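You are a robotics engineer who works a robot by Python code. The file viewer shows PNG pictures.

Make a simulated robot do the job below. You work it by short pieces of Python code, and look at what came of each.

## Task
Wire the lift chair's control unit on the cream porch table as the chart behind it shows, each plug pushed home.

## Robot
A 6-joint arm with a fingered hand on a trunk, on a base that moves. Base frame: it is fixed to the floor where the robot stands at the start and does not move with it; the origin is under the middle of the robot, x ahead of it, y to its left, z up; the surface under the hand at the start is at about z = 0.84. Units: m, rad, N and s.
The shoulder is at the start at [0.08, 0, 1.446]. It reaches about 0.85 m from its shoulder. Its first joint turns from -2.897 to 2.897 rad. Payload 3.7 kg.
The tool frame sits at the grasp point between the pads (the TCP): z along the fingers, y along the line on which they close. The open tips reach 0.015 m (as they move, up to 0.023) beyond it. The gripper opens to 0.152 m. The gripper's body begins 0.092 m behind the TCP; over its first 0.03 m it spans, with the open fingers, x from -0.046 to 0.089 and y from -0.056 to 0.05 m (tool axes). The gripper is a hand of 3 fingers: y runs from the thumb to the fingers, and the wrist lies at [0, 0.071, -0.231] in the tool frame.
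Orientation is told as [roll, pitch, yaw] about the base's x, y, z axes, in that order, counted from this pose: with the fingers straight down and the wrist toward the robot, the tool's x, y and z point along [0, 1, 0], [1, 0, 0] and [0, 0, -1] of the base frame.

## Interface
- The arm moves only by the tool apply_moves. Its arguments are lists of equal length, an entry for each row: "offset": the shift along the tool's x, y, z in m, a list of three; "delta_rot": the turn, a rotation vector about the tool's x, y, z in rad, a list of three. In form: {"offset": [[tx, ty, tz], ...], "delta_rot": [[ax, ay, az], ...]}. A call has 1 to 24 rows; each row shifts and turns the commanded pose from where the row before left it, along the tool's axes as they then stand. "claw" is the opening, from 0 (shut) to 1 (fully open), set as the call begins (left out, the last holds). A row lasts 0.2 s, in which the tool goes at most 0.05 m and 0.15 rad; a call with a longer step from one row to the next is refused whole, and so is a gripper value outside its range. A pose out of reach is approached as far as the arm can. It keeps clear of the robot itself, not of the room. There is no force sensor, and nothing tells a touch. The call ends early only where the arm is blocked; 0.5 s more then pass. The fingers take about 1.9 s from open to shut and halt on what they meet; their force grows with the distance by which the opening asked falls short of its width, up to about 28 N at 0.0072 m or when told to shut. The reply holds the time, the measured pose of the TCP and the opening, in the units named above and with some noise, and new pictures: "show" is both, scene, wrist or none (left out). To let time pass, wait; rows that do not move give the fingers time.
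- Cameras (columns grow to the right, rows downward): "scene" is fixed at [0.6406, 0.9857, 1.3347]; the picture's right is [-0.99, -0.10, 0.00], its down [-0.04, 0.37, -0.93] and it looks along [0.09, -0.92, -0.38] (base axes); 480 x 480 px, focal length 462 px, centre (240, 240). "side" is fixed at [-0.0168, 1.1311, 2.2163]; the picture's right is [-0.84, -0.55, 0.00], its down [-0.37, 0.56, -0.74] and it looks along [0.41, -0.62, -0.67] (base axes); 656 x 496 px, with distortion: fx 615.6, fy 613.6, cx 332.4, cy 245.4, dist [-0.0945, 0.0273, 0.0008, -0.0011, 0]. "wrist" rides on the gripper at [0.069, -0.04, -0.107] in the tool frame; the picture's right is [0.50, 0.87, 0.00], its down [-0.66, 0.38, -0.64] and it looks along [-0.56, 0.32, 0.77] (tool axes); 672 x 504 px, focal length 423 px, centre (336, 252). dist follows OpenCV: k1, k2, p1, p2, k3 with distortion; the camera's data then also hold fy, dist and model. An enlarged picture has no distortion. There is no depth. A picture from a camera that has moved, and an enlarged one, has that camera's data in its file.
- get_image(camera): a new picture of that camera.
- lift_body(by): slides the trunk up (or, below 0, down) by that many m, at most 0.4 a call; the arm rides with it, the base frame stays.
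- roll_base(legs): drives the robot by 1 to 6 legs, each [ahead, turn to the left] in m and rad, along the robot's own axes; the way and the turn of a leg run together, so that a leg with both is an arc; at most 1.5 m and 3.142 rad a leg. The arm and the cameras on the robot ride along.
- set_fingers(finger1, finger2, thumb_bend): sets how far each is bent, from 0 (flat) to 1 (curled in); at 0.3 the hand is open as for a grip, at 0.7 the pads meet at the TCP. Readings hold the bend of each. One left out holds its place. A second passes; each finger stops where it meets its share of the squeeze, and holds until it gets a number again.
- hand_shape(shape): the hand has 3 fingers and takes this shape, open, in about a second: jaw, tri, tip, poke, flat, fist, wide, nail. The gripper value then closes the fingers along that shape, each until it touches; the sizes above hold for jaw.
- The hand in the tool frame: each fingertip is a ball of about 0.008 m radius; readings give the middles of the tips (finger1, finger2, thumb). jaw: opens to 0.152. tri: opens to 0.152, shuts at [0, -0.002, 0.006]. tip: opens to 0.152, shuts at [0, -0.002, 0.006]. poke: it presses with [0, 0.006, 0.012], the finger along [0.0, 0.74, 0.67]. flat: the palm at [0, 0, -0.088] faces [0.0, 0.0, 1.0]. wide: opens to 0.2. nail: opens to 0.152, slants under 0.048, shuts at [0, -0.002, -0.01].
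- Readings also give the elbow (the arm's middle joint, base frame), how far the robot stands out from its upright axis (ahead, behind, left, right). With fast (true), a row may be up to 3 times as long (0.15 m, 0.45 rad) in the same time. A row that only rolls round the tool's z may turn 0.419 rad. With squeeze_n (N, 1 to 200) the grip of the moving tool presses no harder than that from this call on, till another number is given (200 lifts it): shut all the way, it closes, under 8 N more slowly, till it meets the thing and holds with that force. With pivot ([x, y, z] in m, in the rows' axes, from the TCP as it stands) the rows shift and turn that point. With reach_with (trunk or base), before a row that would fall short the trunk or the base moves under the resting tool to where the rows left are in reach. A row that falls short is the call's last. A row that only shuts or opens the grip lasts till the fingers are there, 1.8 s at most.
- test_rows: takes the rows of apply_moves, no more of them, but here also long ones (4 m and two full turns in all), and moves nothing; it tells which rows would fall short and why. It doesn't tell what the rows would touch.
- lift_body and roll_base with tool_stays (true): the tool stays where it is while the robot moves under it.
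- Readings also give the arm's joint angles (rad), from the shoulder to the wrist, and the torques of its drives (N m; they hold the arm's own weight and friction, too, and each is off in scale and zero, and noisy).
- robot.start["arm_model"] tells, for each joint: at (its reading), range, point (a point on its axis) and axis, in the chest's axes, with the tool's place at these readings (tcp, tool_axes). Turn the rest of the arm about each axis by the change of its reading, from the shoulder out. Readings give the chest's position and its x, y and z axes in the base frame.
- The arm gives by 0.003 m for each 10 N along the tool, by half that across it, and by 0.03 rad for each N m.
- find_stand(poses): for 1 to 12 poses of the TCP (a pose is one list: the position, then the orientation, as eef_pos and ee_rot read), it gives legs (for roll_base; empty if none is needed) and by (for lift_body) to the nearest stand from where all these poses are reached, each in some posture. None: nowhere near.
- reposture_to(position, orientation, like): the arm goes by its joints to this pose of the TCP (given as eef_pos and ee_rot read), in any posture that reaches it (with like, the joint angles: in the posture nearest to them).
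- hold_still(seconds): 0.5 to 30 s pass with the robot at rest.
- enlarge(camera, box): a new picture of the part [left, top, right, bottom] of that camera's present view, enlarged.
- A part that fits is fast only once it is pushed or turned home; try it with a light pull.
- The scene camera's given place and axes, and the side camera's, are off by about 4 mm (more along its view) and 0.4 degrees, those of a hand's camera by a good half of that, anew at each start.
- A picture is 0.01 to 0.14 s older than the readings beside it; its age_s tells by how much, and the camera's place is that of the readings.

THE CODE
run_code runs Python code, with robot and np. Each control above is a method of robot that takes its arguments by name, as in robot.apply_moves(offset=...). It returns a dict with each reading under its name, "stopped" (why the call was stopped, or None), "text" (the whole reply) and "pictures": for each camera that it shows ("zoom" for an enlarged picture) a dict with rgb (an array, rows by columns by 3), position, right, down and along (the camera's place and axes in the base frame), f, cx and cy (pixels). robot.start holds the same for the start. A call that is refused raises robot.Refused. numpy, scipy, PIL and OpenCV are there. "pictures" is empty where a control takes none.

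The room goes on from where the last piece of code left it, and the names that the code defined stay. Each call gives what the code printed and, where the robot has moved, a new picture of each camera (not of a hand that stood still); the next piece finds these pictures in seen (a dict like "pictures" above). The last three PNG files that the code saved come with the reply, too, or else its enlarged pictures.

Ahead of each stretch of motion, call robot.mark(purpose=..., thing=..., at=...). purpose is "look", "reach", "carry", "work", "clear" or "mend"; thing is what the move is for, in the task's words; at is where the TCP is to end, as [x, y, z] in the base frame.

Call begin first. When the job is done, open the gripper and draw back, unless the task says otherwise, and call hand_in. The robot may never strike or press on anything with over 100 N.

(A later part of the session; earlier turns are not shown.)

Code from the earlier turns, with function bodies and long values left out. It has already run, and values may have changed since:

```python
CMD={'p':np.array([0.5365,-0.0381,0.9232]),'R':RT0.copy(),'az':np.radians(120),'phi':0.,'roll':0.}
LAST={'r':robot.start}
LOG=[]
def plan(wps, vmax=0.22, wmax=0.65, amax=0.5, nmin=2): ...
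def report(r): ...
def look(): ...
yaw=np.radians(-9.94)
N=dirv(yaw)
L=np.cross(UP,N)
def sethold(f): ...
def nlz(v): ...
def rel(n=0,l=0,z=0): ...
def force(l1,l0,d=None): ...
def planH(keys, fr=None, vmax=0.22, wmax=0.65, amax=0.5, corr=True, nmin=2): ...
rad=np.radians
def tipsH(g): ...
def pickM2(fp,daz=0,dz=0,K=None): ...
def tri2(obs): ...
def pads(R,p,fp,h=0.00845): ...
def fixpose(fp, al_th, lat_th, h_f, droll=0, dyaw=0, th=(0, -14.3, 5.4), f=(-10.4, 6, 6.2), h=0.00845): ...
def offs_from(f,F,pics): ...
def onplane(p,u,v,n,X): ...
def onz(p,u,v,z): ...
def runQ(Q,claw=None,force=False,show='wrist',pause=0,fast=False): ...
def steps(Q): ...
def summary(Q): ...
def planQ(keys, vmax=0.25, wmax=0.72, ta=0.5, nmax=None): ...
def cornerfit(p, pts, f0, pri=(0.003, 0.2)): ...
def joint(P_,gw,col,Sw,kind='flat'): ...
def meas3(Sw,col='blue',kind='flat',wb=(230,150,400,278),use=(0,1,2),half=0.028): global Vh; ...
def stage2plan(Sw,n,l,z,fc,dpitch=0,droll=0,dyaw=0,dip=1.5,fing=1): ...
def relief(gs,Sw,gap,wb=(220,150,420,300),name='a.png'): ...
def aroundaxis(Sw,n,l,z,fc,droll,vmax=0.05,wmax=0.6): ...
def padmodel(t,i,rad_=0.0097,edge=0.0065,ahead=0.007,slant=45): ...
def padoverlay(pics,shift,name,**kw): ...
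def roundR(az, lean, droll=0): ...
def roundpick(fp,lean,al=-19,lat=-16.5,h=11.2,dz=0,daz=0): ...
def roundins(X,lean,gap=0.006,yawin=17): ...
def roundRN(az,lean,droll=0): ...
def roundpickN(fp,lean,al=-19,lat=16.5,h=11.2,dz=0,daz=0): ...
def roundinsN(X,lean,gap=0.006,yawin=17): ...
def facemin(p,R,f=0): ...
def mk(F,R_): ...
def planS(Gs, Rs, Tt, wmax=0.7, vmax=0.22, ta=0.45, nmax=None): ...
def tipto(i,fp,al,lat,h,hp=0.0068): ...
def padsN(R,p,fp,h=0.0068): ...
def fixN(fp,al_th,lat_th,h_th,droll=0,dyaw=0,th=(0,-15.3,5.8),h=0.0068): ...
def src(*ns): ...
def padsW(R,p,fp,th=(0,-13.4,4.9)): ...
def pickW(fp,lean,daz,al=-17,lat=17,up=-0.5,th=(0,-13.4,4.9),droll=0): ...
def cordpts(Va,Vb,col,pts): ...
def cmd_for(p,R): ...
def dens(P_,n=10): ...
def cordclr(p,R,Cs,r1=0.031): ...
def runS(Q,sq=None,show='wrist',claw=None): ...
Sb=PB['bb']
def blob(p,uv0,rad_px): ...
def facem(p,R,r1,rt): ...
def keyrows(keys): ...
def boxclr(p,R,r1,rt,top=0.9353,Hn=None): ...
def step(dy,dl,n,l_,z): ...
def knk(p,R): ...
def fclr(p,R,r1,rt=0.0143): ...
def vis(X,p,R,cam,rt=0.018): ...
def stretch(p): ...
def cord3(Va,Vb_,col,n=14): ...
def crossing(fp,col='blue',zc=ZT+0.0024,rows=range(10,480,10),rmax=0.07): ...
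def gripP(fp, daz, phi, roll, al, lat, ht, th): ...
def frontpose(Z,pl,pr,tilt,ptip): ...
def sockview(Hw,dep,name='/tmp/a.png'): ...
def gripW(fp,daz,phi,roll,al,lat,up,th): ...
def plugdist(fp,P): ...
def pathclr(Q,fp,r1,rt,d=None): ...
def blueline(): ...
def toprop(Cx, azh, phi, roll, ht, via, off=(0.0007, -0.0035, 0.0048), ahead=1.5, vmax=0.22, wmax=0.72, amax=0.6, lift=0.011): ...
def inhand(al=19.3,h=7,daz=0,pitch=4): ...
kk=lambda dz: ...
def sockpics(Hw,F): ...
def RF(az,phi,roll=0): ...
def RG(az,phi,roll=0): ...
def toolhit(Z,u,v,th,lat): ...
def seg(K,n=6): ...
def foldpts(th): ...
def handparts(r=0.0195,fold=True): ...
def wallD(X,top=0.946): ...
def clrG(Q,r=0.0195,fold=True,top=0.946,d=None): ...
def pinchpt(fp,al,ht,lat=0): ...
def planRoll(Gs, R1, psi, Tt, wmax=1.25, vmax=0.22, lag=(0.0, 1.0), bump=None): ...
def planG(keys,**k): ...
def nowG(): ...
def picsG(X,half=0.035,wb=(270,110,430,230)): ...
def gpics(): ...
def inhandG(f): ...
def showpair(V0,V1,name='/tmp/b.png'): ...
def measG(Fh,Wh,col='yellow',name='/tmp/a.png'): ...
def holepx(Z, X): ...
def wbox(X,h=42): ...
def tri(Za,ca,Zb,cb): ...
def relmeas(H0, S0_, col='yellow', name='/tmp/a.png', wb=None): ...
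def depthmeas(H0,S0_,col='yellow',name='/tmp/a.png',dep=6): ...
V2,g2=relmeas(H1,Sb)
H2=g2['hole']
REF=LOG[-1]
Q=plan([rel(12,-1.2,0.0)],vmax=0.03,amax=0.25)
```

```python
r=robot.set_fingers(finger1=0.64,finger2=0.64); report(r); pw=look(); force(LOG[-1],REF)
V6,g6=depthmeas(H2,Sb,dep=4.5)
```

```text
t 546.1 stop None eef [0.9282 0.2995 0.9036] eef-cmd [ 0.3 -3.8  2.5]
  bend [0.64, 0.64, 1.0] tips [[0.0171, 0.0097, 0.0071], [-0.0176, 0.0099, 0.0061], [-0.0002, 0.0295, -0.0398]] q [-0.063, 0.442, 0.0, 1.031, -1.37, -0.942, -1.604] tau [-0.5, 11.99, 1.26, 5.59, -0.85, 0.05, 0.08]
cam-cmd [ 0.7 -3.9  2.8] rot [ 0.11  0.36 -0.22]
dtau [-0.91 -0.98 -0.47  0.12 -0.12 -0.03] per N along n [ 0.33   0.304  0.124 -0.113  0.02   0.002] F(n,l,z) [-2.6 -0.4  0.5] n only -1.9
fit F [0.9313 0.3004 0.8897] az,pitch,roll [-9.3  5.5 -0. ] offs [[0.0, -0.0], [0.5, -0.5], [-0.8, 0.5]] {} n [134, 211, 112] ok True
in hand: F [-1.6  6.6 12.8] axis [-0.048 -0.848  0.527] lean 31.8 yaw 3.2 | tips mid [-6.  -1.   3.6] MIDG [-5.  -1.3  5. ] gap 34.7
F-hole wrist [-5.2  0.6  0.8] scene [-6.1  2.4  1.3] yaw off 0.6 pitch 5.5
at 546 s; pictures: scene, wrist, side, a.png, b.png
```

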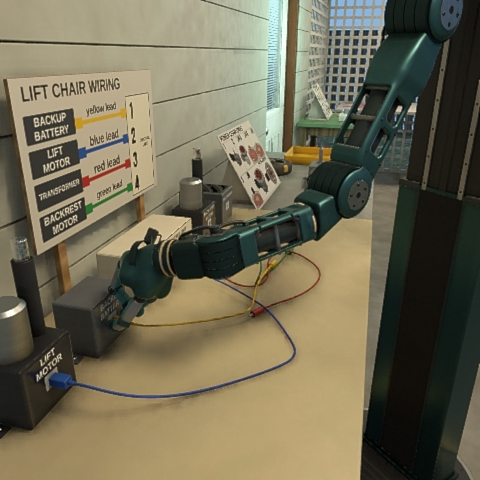

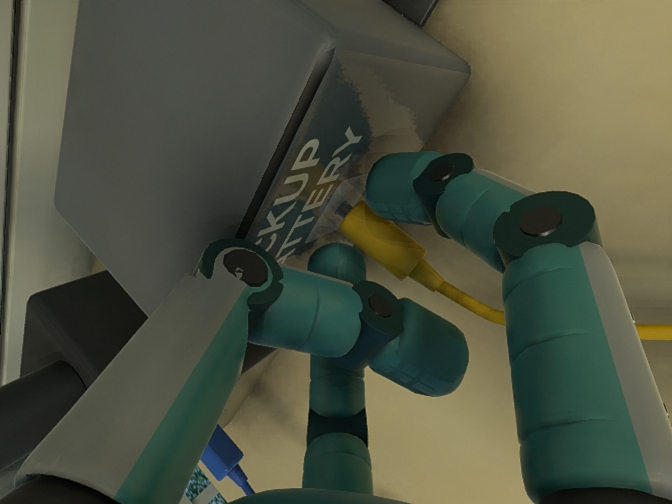

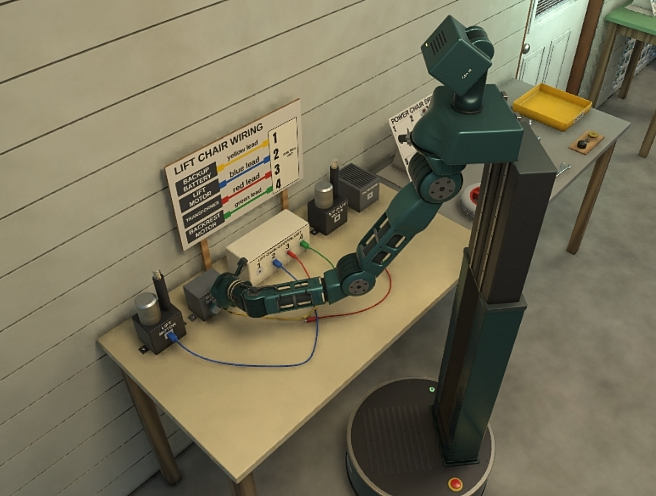

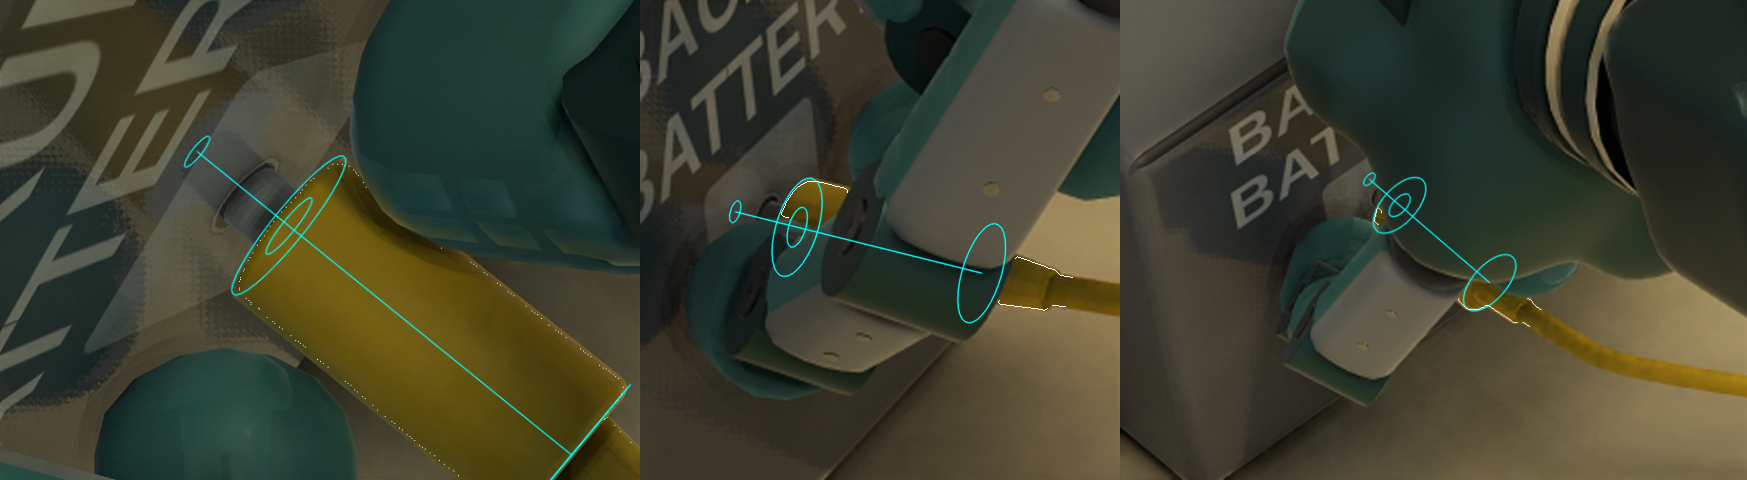

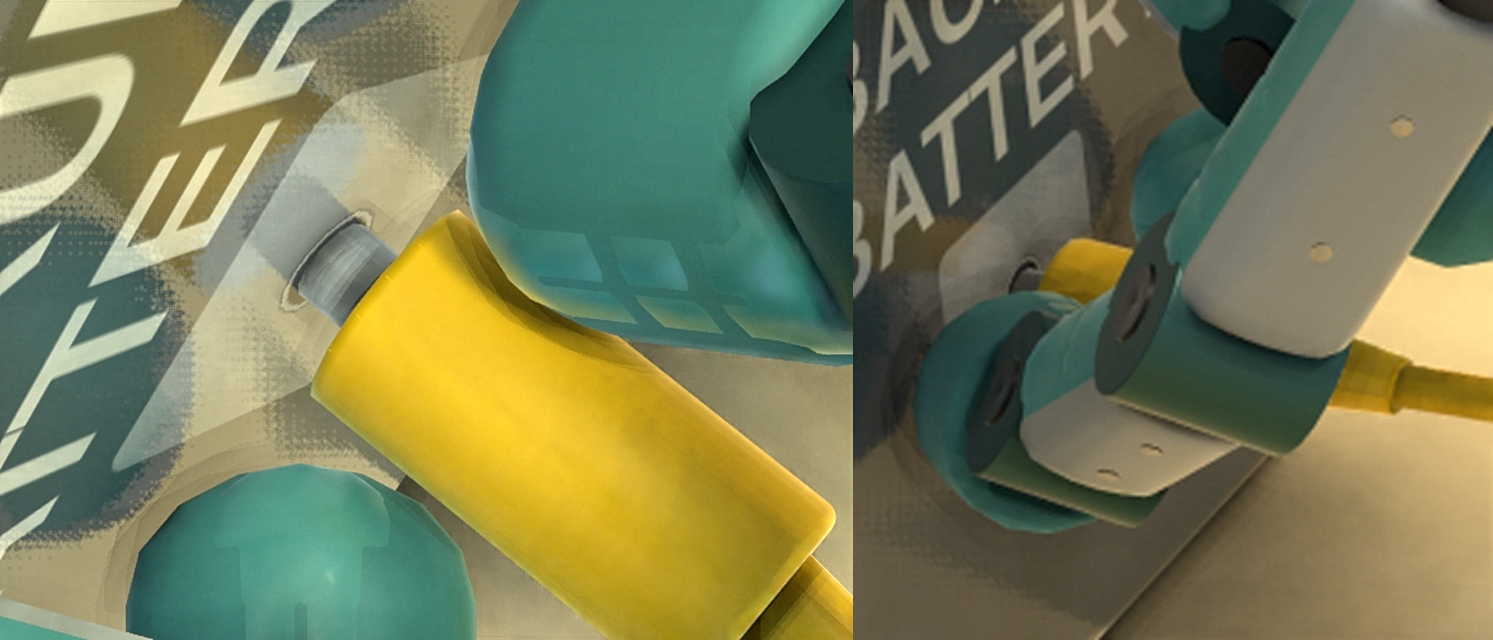

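```python
MID2=np.array([0,0.0053,0.0055])
Tg=g6['F']+g6['W']@np.array([-36.5,-1.6,3.4])/1000; X0=LAST['p']+LAST['R']@MID2; d=nlz(Tg-X0); print(d)
Q=plan([rel(*(d+np.array([-0.8,0,0.0])))],vmax=0.06,amax=0.25); print(len(Q))
r=runS(Q)
V7,g7=depthmeas(H2,Sb,dep=4.3); print('MID2 in plug frame',(g7['W'].T@(LAST['p']+LAST['R']@MID2-g7['F'])*1000).round(1)); tipsH(g7)
V=picsG(H2-0.035*N,wb=(240,120,440,270))
```

```text
[-33.1945  -0.5266  -6.7407]
5
t 547.5 stop None eef [0.895  0.3036 0.8962] cam-cmd [ 1.3 -4.7  2.8] mm rot [ 0.18  0.31 -0.25] deg eef-cmd [ 0.7 -5.   1.8]
  bend [0.64, 0.64, 1.0] tips [[0.0171, 0.0097, 0.0071], [-0.0176, 0.0099, 0.0061], [-0.0002, 0.0295, -0.0398]] q [-0.126, 0.37, 0.0, 1.121, -1.361, -1.007, -1.609] tau [-0.76, 11.78, 1.14, 5.26, -0.82, 0.07, 0.07]
fit F [0.932  0.3004 0.8893] az,pitch,roll [-9.2  5.4 -0. ] offs [[0.0, -0.0], [-0.1, -0.4], [-1.1, 0.5]] {} n [134, 140, 194] ok True
in hand: F [ -4.2 -24.   28.2] axis [-0.052 -0.847  0.529] lean 31.9 yaw 3.5 | tips mid [-40.3  -1.8   0.4] MIDG [-39.3  -2.1   1.8] gap 34.7
F-hole wrist [-4.6  0.8  0.4] scene [-6.   2.3  1. ] yaw off 0.8 pitch 5.4
MID2 in plug frame [-37.1  -2.2   3.8]
f1 [-40.8 -19.2   0.1] over table 46.9
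f2 [-39.7  15.5   0.8] over table 47.7
at 547 s; pictures: scene, wrist, side, a.png
```

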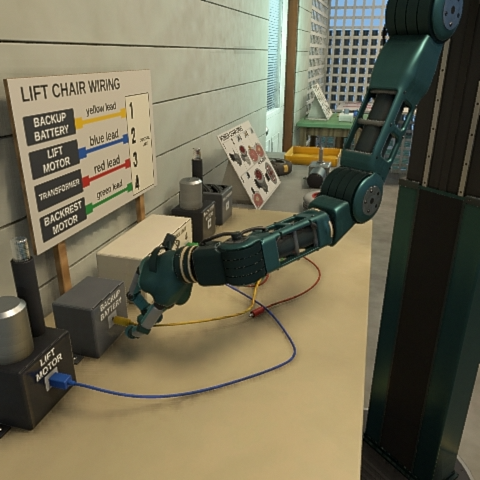

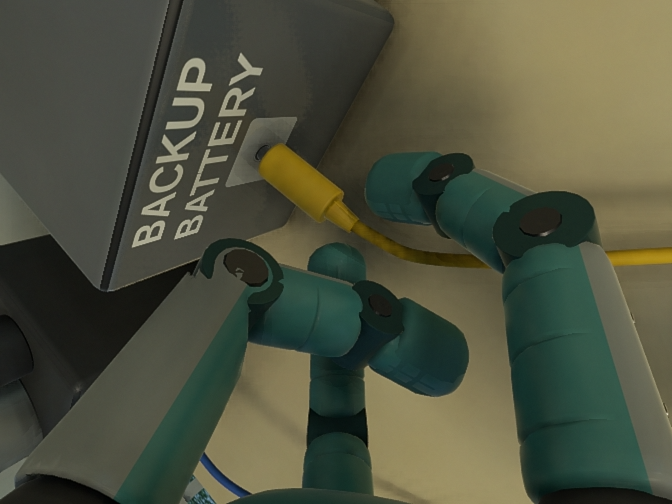

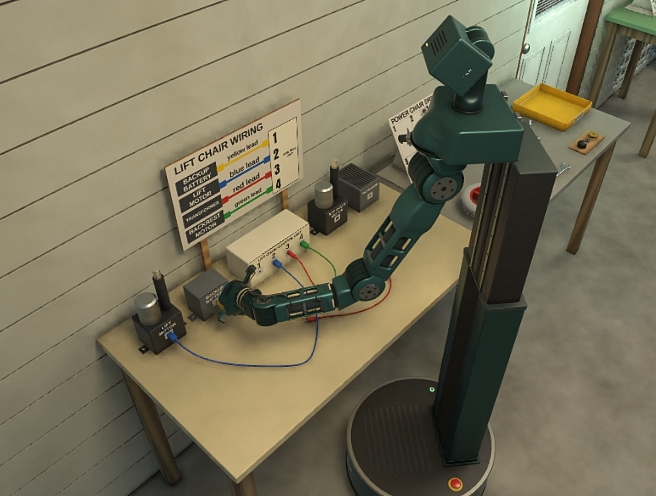

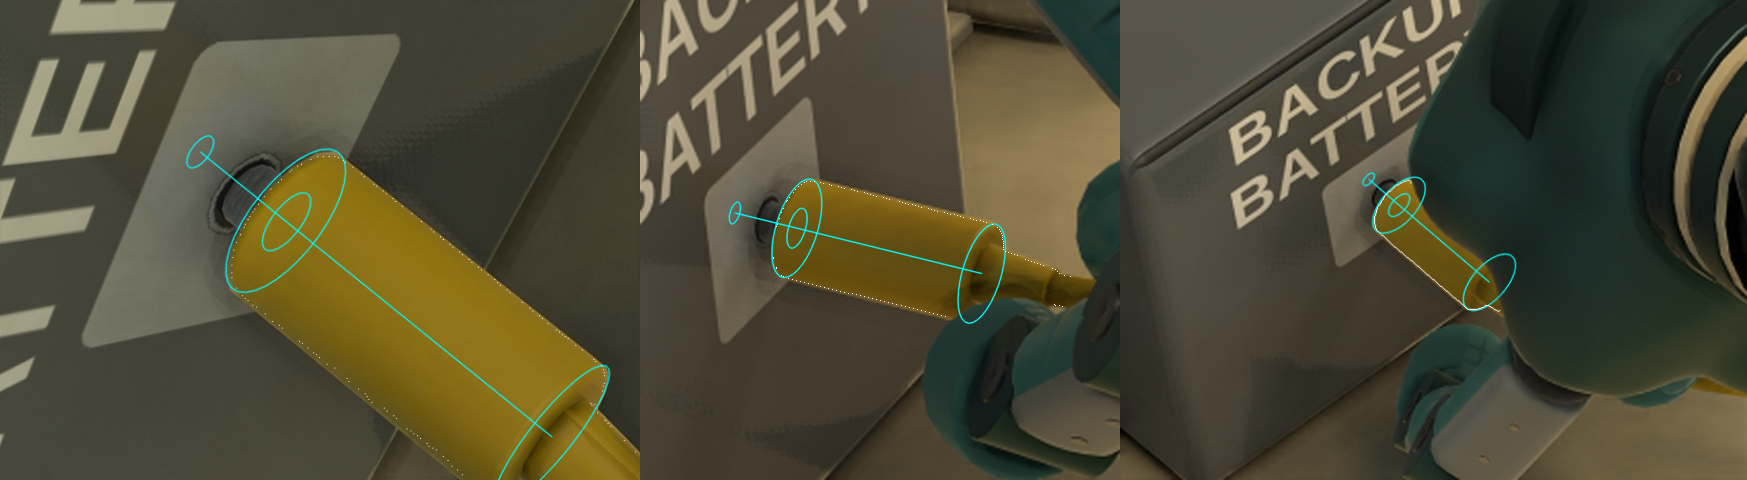

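```python
REF=LOG[-1]
r=robot.set_fingers(finger1=0.76,finger2=0.76); report(r); pw=look(); force(LOG[-1],REF)
V8,g8=depthmeas(H2,Sb,dep=4.3); tipsH(g8)
V=picsG(H2-0.035*N,wb=(240,120,440,270))
```

```text
t 548.6 stop None eef [0.8948 0.3036 0.896 ] eef-cmd [ 0.5 -5.   1.6]
  bend [0.71, 0.7, 1.0] tips [[0.0073, 0.0049, 0.0027], [-0.0078, 0.0051, 0.0029], [0.0003, 0.0292, -0.0421]] q [-0.126, 0.37, 0.0, 1.122, -1.361, -1.007, -1.611] tau [-0.18, 12.17, 1.28, 5.97, -0.98, 0.13, 0.12]
cam-cmd [ 1.1 -4.6  2.7] rot [ 0.17  0.35 -0.22]
dtau [ 0.58  0.39  0.71 -0.16  0.06  0.05] per N along n [ 0.329  0.282  0.111 -0.118  0.021  0.002] F(n,l,z) [1.4 0.2 0.2] n only 1.7
fit F [0.9317 0.3004 0.8898] az,pitch,roll [-8.5  3.1 -0. ] offs [[0.0, -0.0], [0.1, -0.5], [-1.1, 0.5]] {} n [138, 150, 140] ok True
in hand: F [ -4.  -24.3  27.7] axis [-0.063 -0.825  0.562] lean 34.2 yaw 4.4 | tips mid [-38.4  -1.4   4.1] MIDG [-39.3  -1.6  -0.4] gap 15.1
F-hole wrist [-4.9  0.6  0.9] scene [-6.1  2.2  1.4] yaw off 1.4 pitch 3.1
f1 [-38.9  -8.9   4.2] over table 53.2
f2 [-38.    6.2   3.9] over table 53.0
at 549 s; pictures: scene, wrist, side, a.png
```

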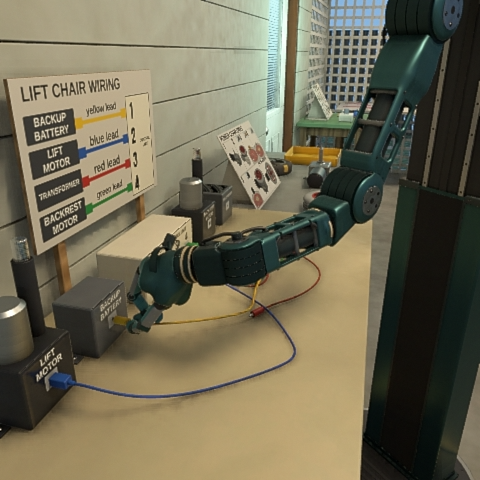

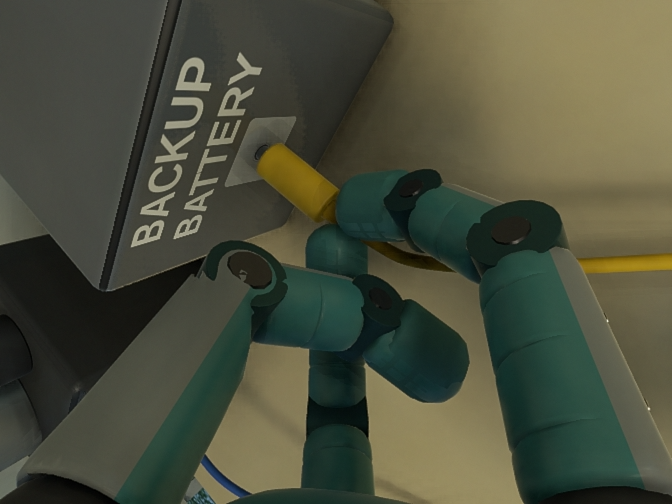

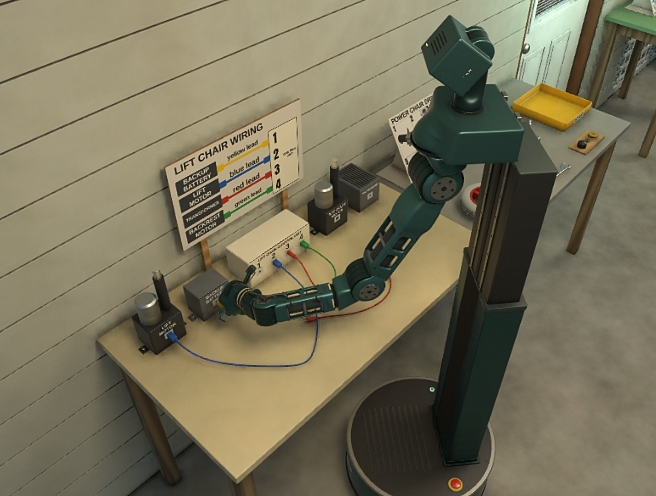

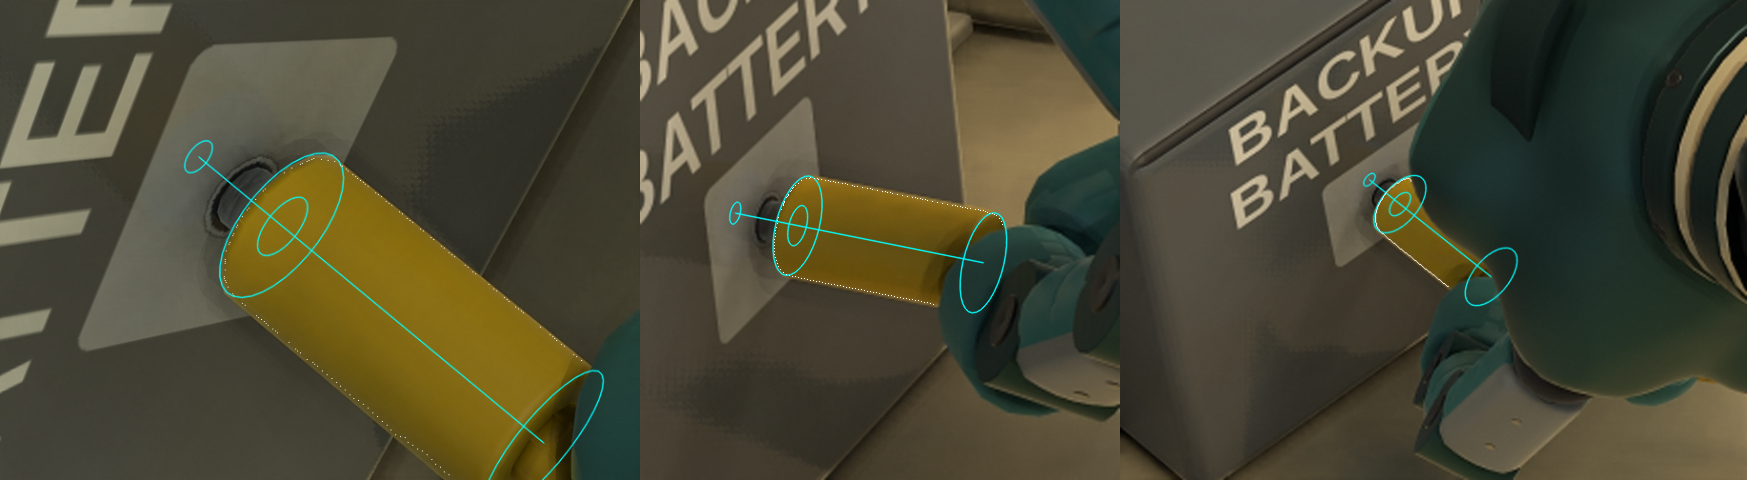

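View /tmp/b.png

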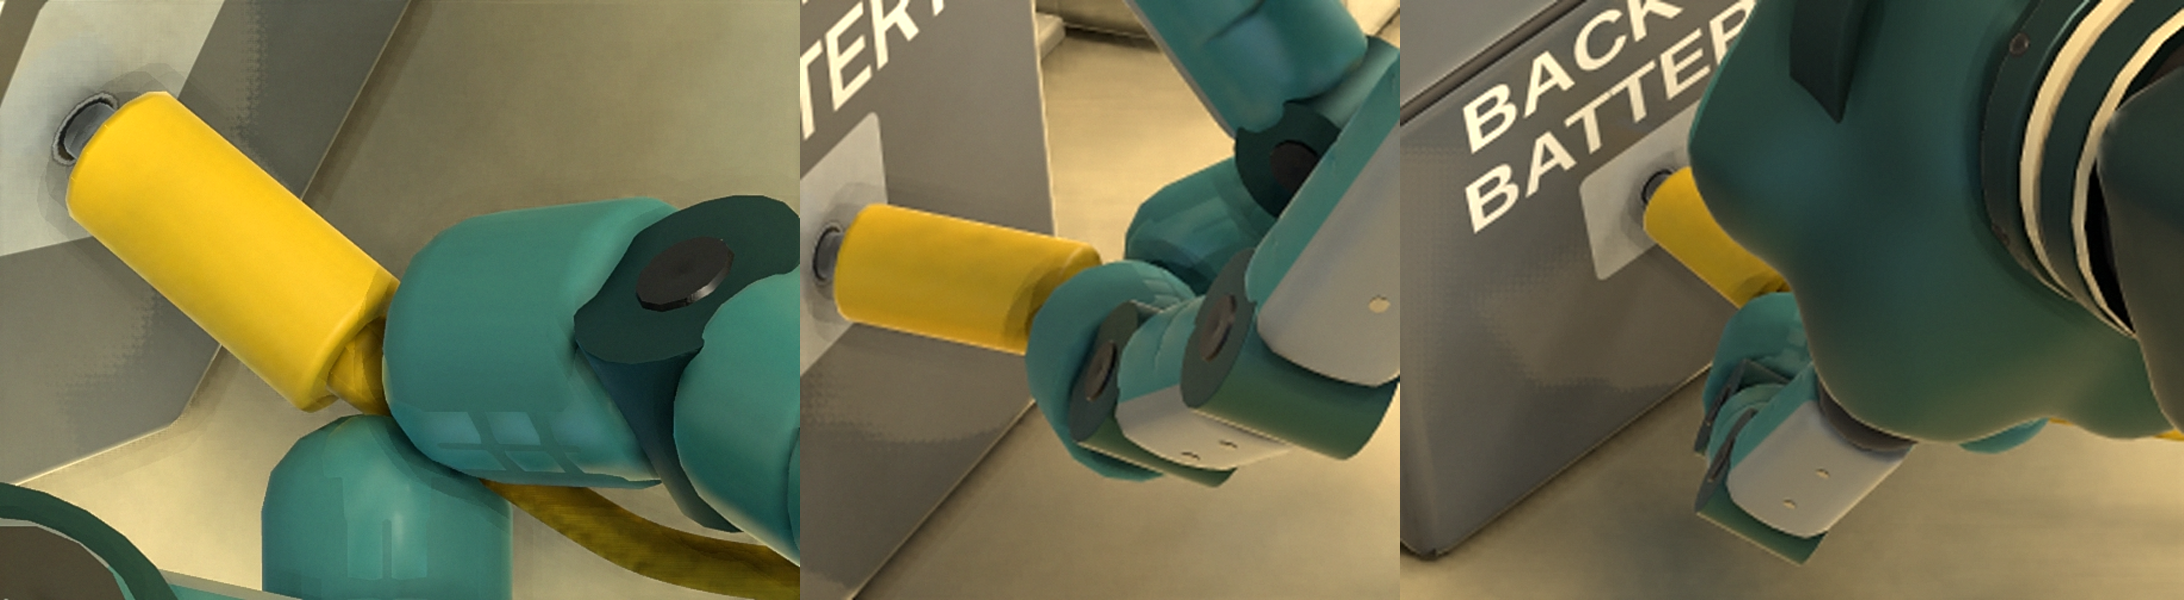

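```python
Q=plan([rel(3,0.2,1.3),rel(16,-0.7,1.4)],vmax=0.02,amax=0.2); print(len(Q))
r=runS(Q); force(LOG[-1],REF)
V9,g9=depthmeas(H2,Sb,dep=8); tipsH(g9)
```

```text
5
t 549.9 stop None eef [0.9026 0.3026 0.8992] cam-cmd [-7.2 -3.5  3.2] mm rot [ 0.13  0.49 -0.06] deg eef-cmd [-7.4 -2.6  3.4]
  bend [0.71, 0.7, 1.0] tips [[0.0072, 0.0046, 0.0025], [-0.0093, 0.0053, 0.0031], [0.0003, 0.0292, -0.0421]] q [-0.101, 0.391, 0.0, 1.096, -1.354, -0.979, -1.618] tau [5.84, 15.46, 1.21, 6.71, -2.21, -0.09, 0.02]
dtau [ 6.6   3.68  1.45 -1.39 -0.16 -0.05] per N along n [ 0.329  0.292  0.116 -0.117  0.021  0.002] F(n,l,z) [16.  -1.6 -2.5] n only 13.2
fit F [0.9365 0.2988 0.8886] az,pitch,roll [-9.9  0.6 -0. ] offs [[-0.0, -0.0], [0.5, 0.4], [-0.3, 1.0]] {} n [143, 135, 116] ok True
in hand: F [ -4.2 -20.4  28.6] axis [-0.036 -0.802  0.596] lean 36.6 yaw 2.6 | tips mid [-35.9  -1.8   5.6] MIDG [-36.6  -2.8   1.1] gap 16.5
F-hole wrist [ 0.1 -0.1 -0.3] scene [-0.6  1.4  1. ] yaw off 0.1 pitch 0.6
f1 [-36.1 -10.1   6. ] over table 55.5
f2 [-35.7   6.4   5.2] over table 54.6
at 550 s; pictures: scene, wrist, side, a.png, b.png
```

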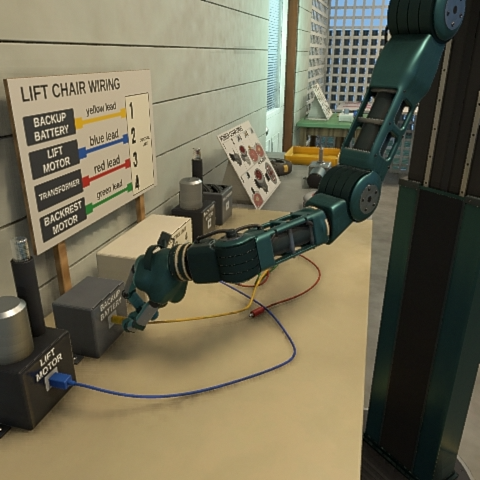

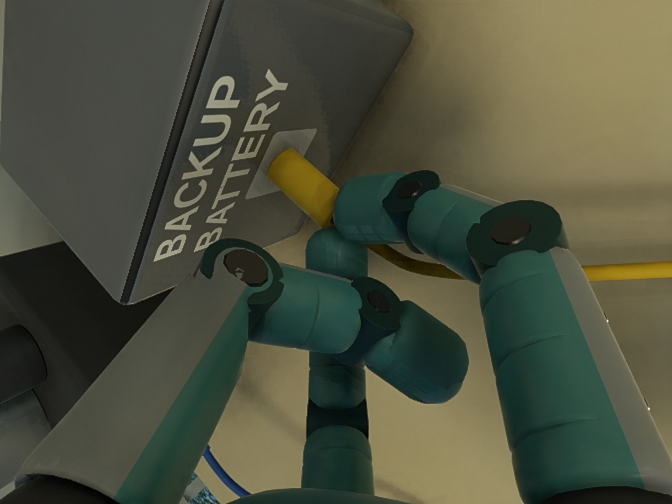

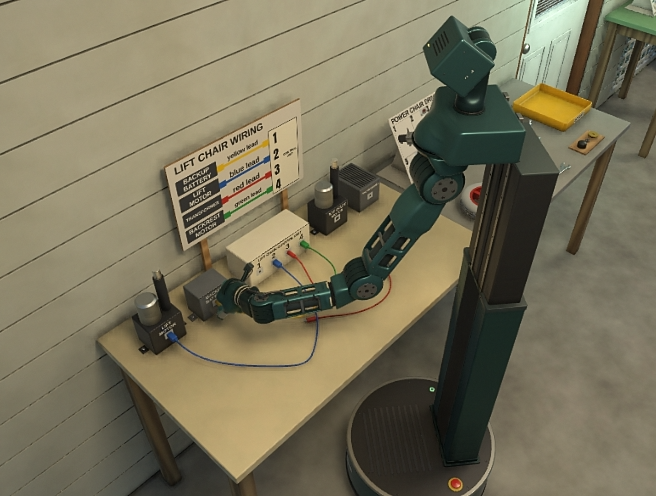

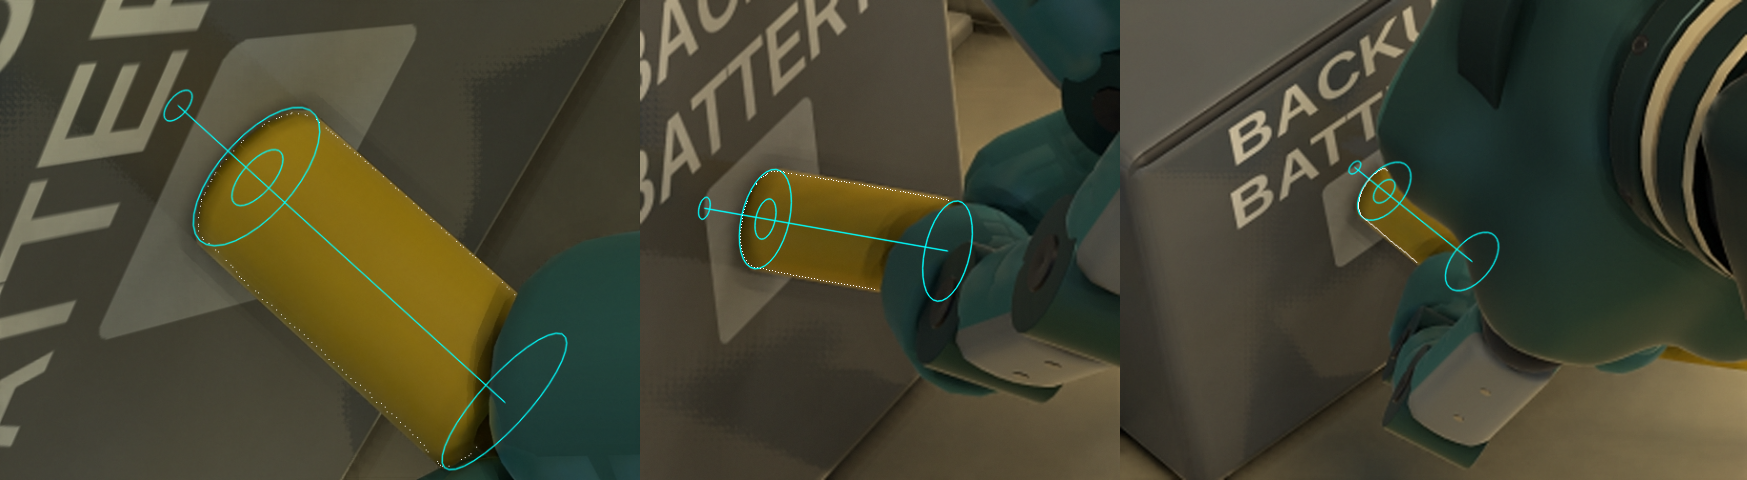

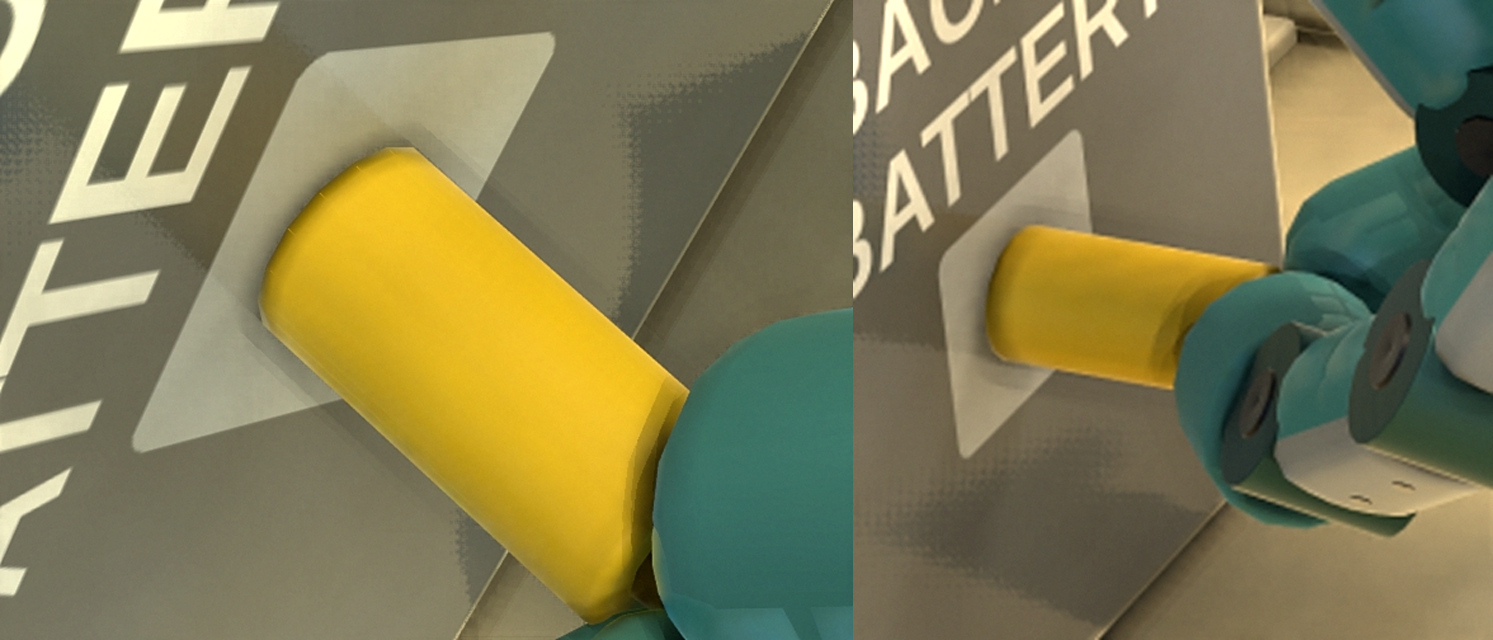

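```python
Q=plan([rel(3,-0.4,-0.4)],vmax=0.02,amax=0.2); print(len(Q))
r=runS(Q); force(LOG[-1],REF)
V10,g10=depthmeas(H2,Sb,dep=9.4); tipsH(g10); showpair(V9,V10)
```

```text
2
t 550.5 stop None eef [0.9028 0.3026 0.8991] cam-cmd [-9.8 -2.7  3.5] mm rot [ 0.13  0.55 -0.02] deg eef-cmd [-10.   -1.7   3.7]
  bend [0.71, 0.7, 1.0] tips [[0.0072, 0.0046, 0.0025], [-0.0093, 0.0053, 0.0031], [0.0003, 0.0292, -0.0421]] q [-0.099, 0.394, 0.0, 1.091, -1.353, -0.976, -1.616] tau [9.45, 16.67, 0.79, 7.22, -2.72, 0.22, 0.18]
dtau [10.21  4.89  1.96 -1.9   0.15  0.11] per N along n [ 0.329  0.293  0.117 -0.117  0.02   0.002] F(n,l,z) [27.1 -0.8 -6.6] n only 19.1
fit F [0.9366 0.2988 0.8884] az,pitch,roll [-10.    0.7  -0. ] offs [[-0.0, -0.0], [0.4, 0.5], [-0.4, 1.1]] {} n [142, 135, 114] ok True
in hand: F [ -4.2 -20.3  28.5] axis [-0.033 -0.804  0.594] lean 36.4 yaw 2.3 | tips mid [-35.7  -2.    5.7] MIDG [-36.4  -3.    1.2] gap 16.5
F-hole wrist [ 0.3 -0.1 -0.5] scene [-0.6  1.4  1. ] yaw off -0.1 pitch 0.7
f1 [-35.8 -10.2   6.1] over table 55.4
f2 [-35.5   6.3   5.2] over table 54.5
at 551 s; pictures: scene, wrist, side, a.png, b.png
```

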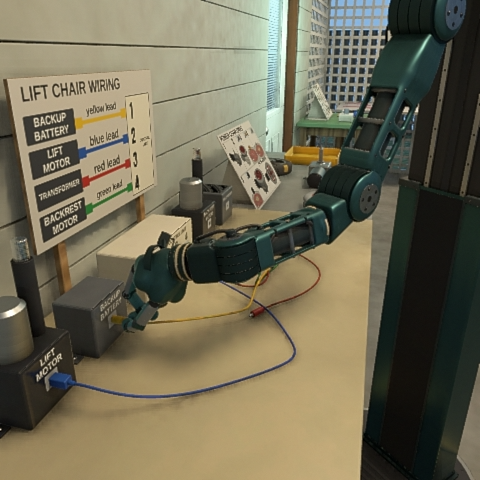

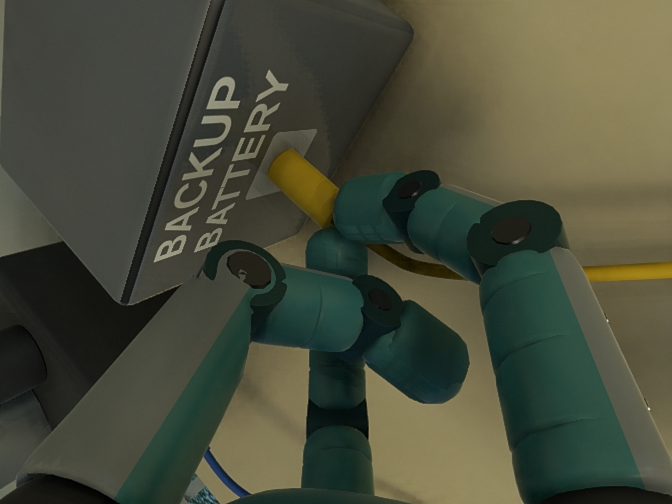

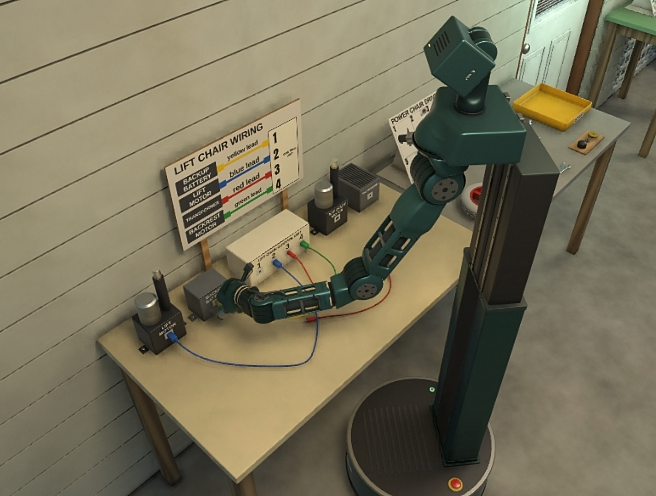

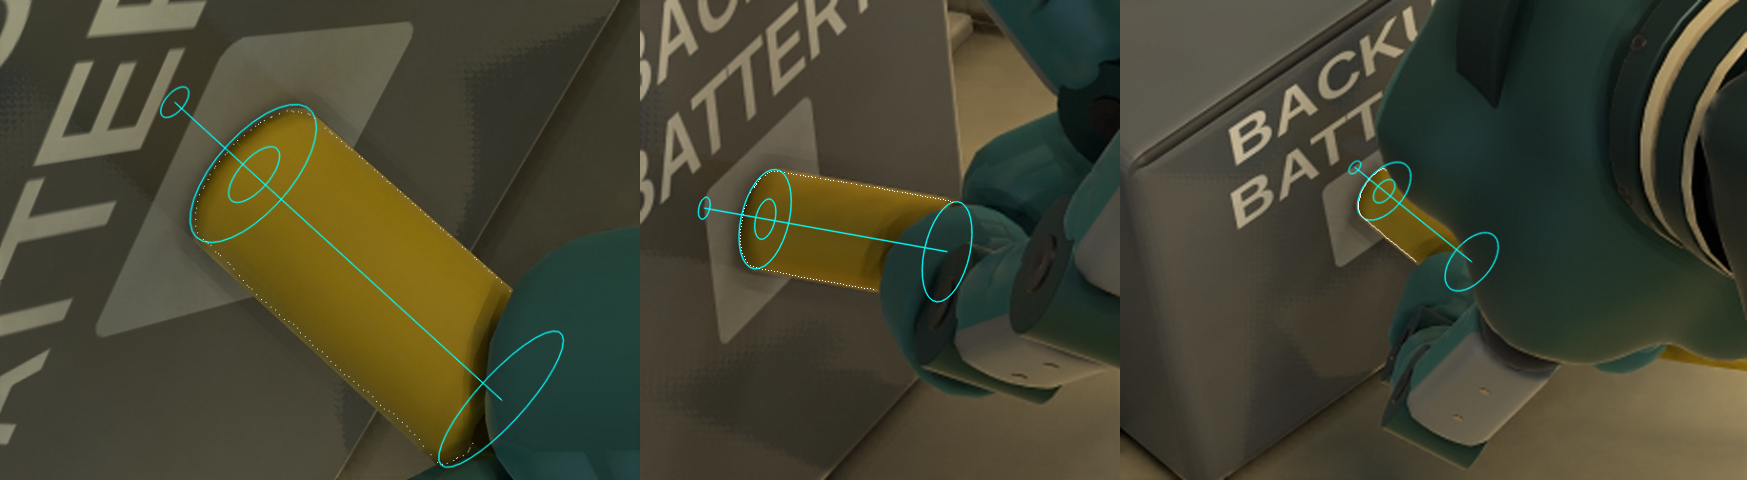

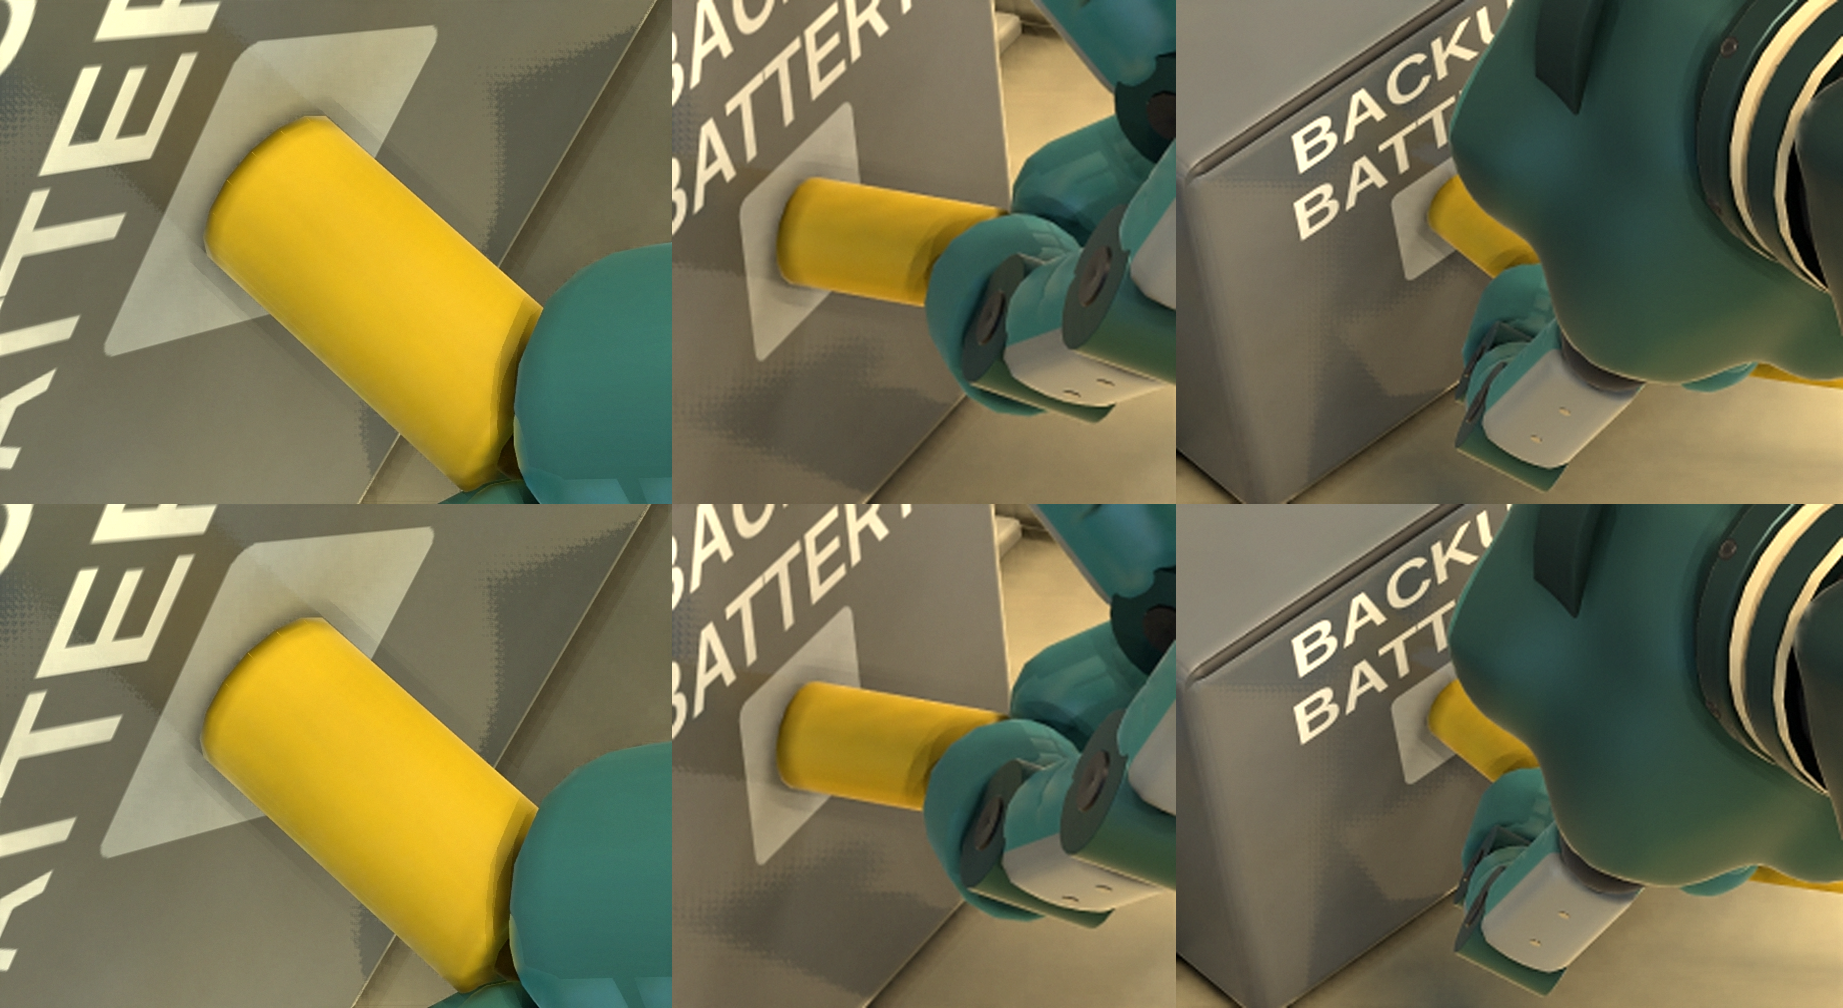

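```python
Q=plan([rel(-13.3,1.6,0.2)],vmax=0.03,amax=0.2); print(len(Q))
r=runS(Q); force(LOG[-1],REF)
V11,g11=depthmeas(H2,Sb,dep=9.4); tipsH(g11)
```

```text
3
t 551.6 stop None eef [0.9006 0.3031 0.8995] cam-cmd [ 0.9 -5.9  3.3] mm rot [ 0.2   0.25 -0.29] deg eef-cmd [ 0.6 -5.   3.9]
  bend [0.71, 0.71, 1.0] tips [[0.006, 0.0035, 0.0023], [-0.0073, 0.0055, 0.0027], [0.0006, 0.0293, -0.0403]] q [-0.113, 0.382, 0.0, 1.108, -1.361, -0.995, -1.611] tau [-1.3, 10.14, 1.3, 4.41, -0.64, -0.16, 0.05]
dtau [-0.54 -1.64 -0.85  0.18 -0.23 -0.02] per N along n [ 0.328  0.288  0.114 -0.117  0.021  0.002] F(n,l,z) [-1.8 -0.8 -0.5] n only -2.3
fit F [0.9358 0.2992 0.8888] az,pitch,roll [-10.    2.4  -0. ] offs [[-0.0, -0.0], [0.8, 0.3], [-0.3, 1.2]] {} n [145, 139, 123] ok True
in hand: F [ -4.3 -21.5  29.1] axis [-0.038 -0.818  0.574] lean 35.0 yaw 2.7 | tips mid [-36.7  -2.3   6.9] MIDG [-37.7  -2.9   1.9] gap 13.5
F-hole wrist [-0.6  0.2 -0.1] scene [-1.1  1.8  1.2] yaw off -0.0 pitch 2.4
f1 [-36.2  -8.9   7.6] over table 56.2
f2 [-37.1   4.4   6.2] over table 54.7
at 552 s; pictures: scene, wrist, side, a.png, b.png
```

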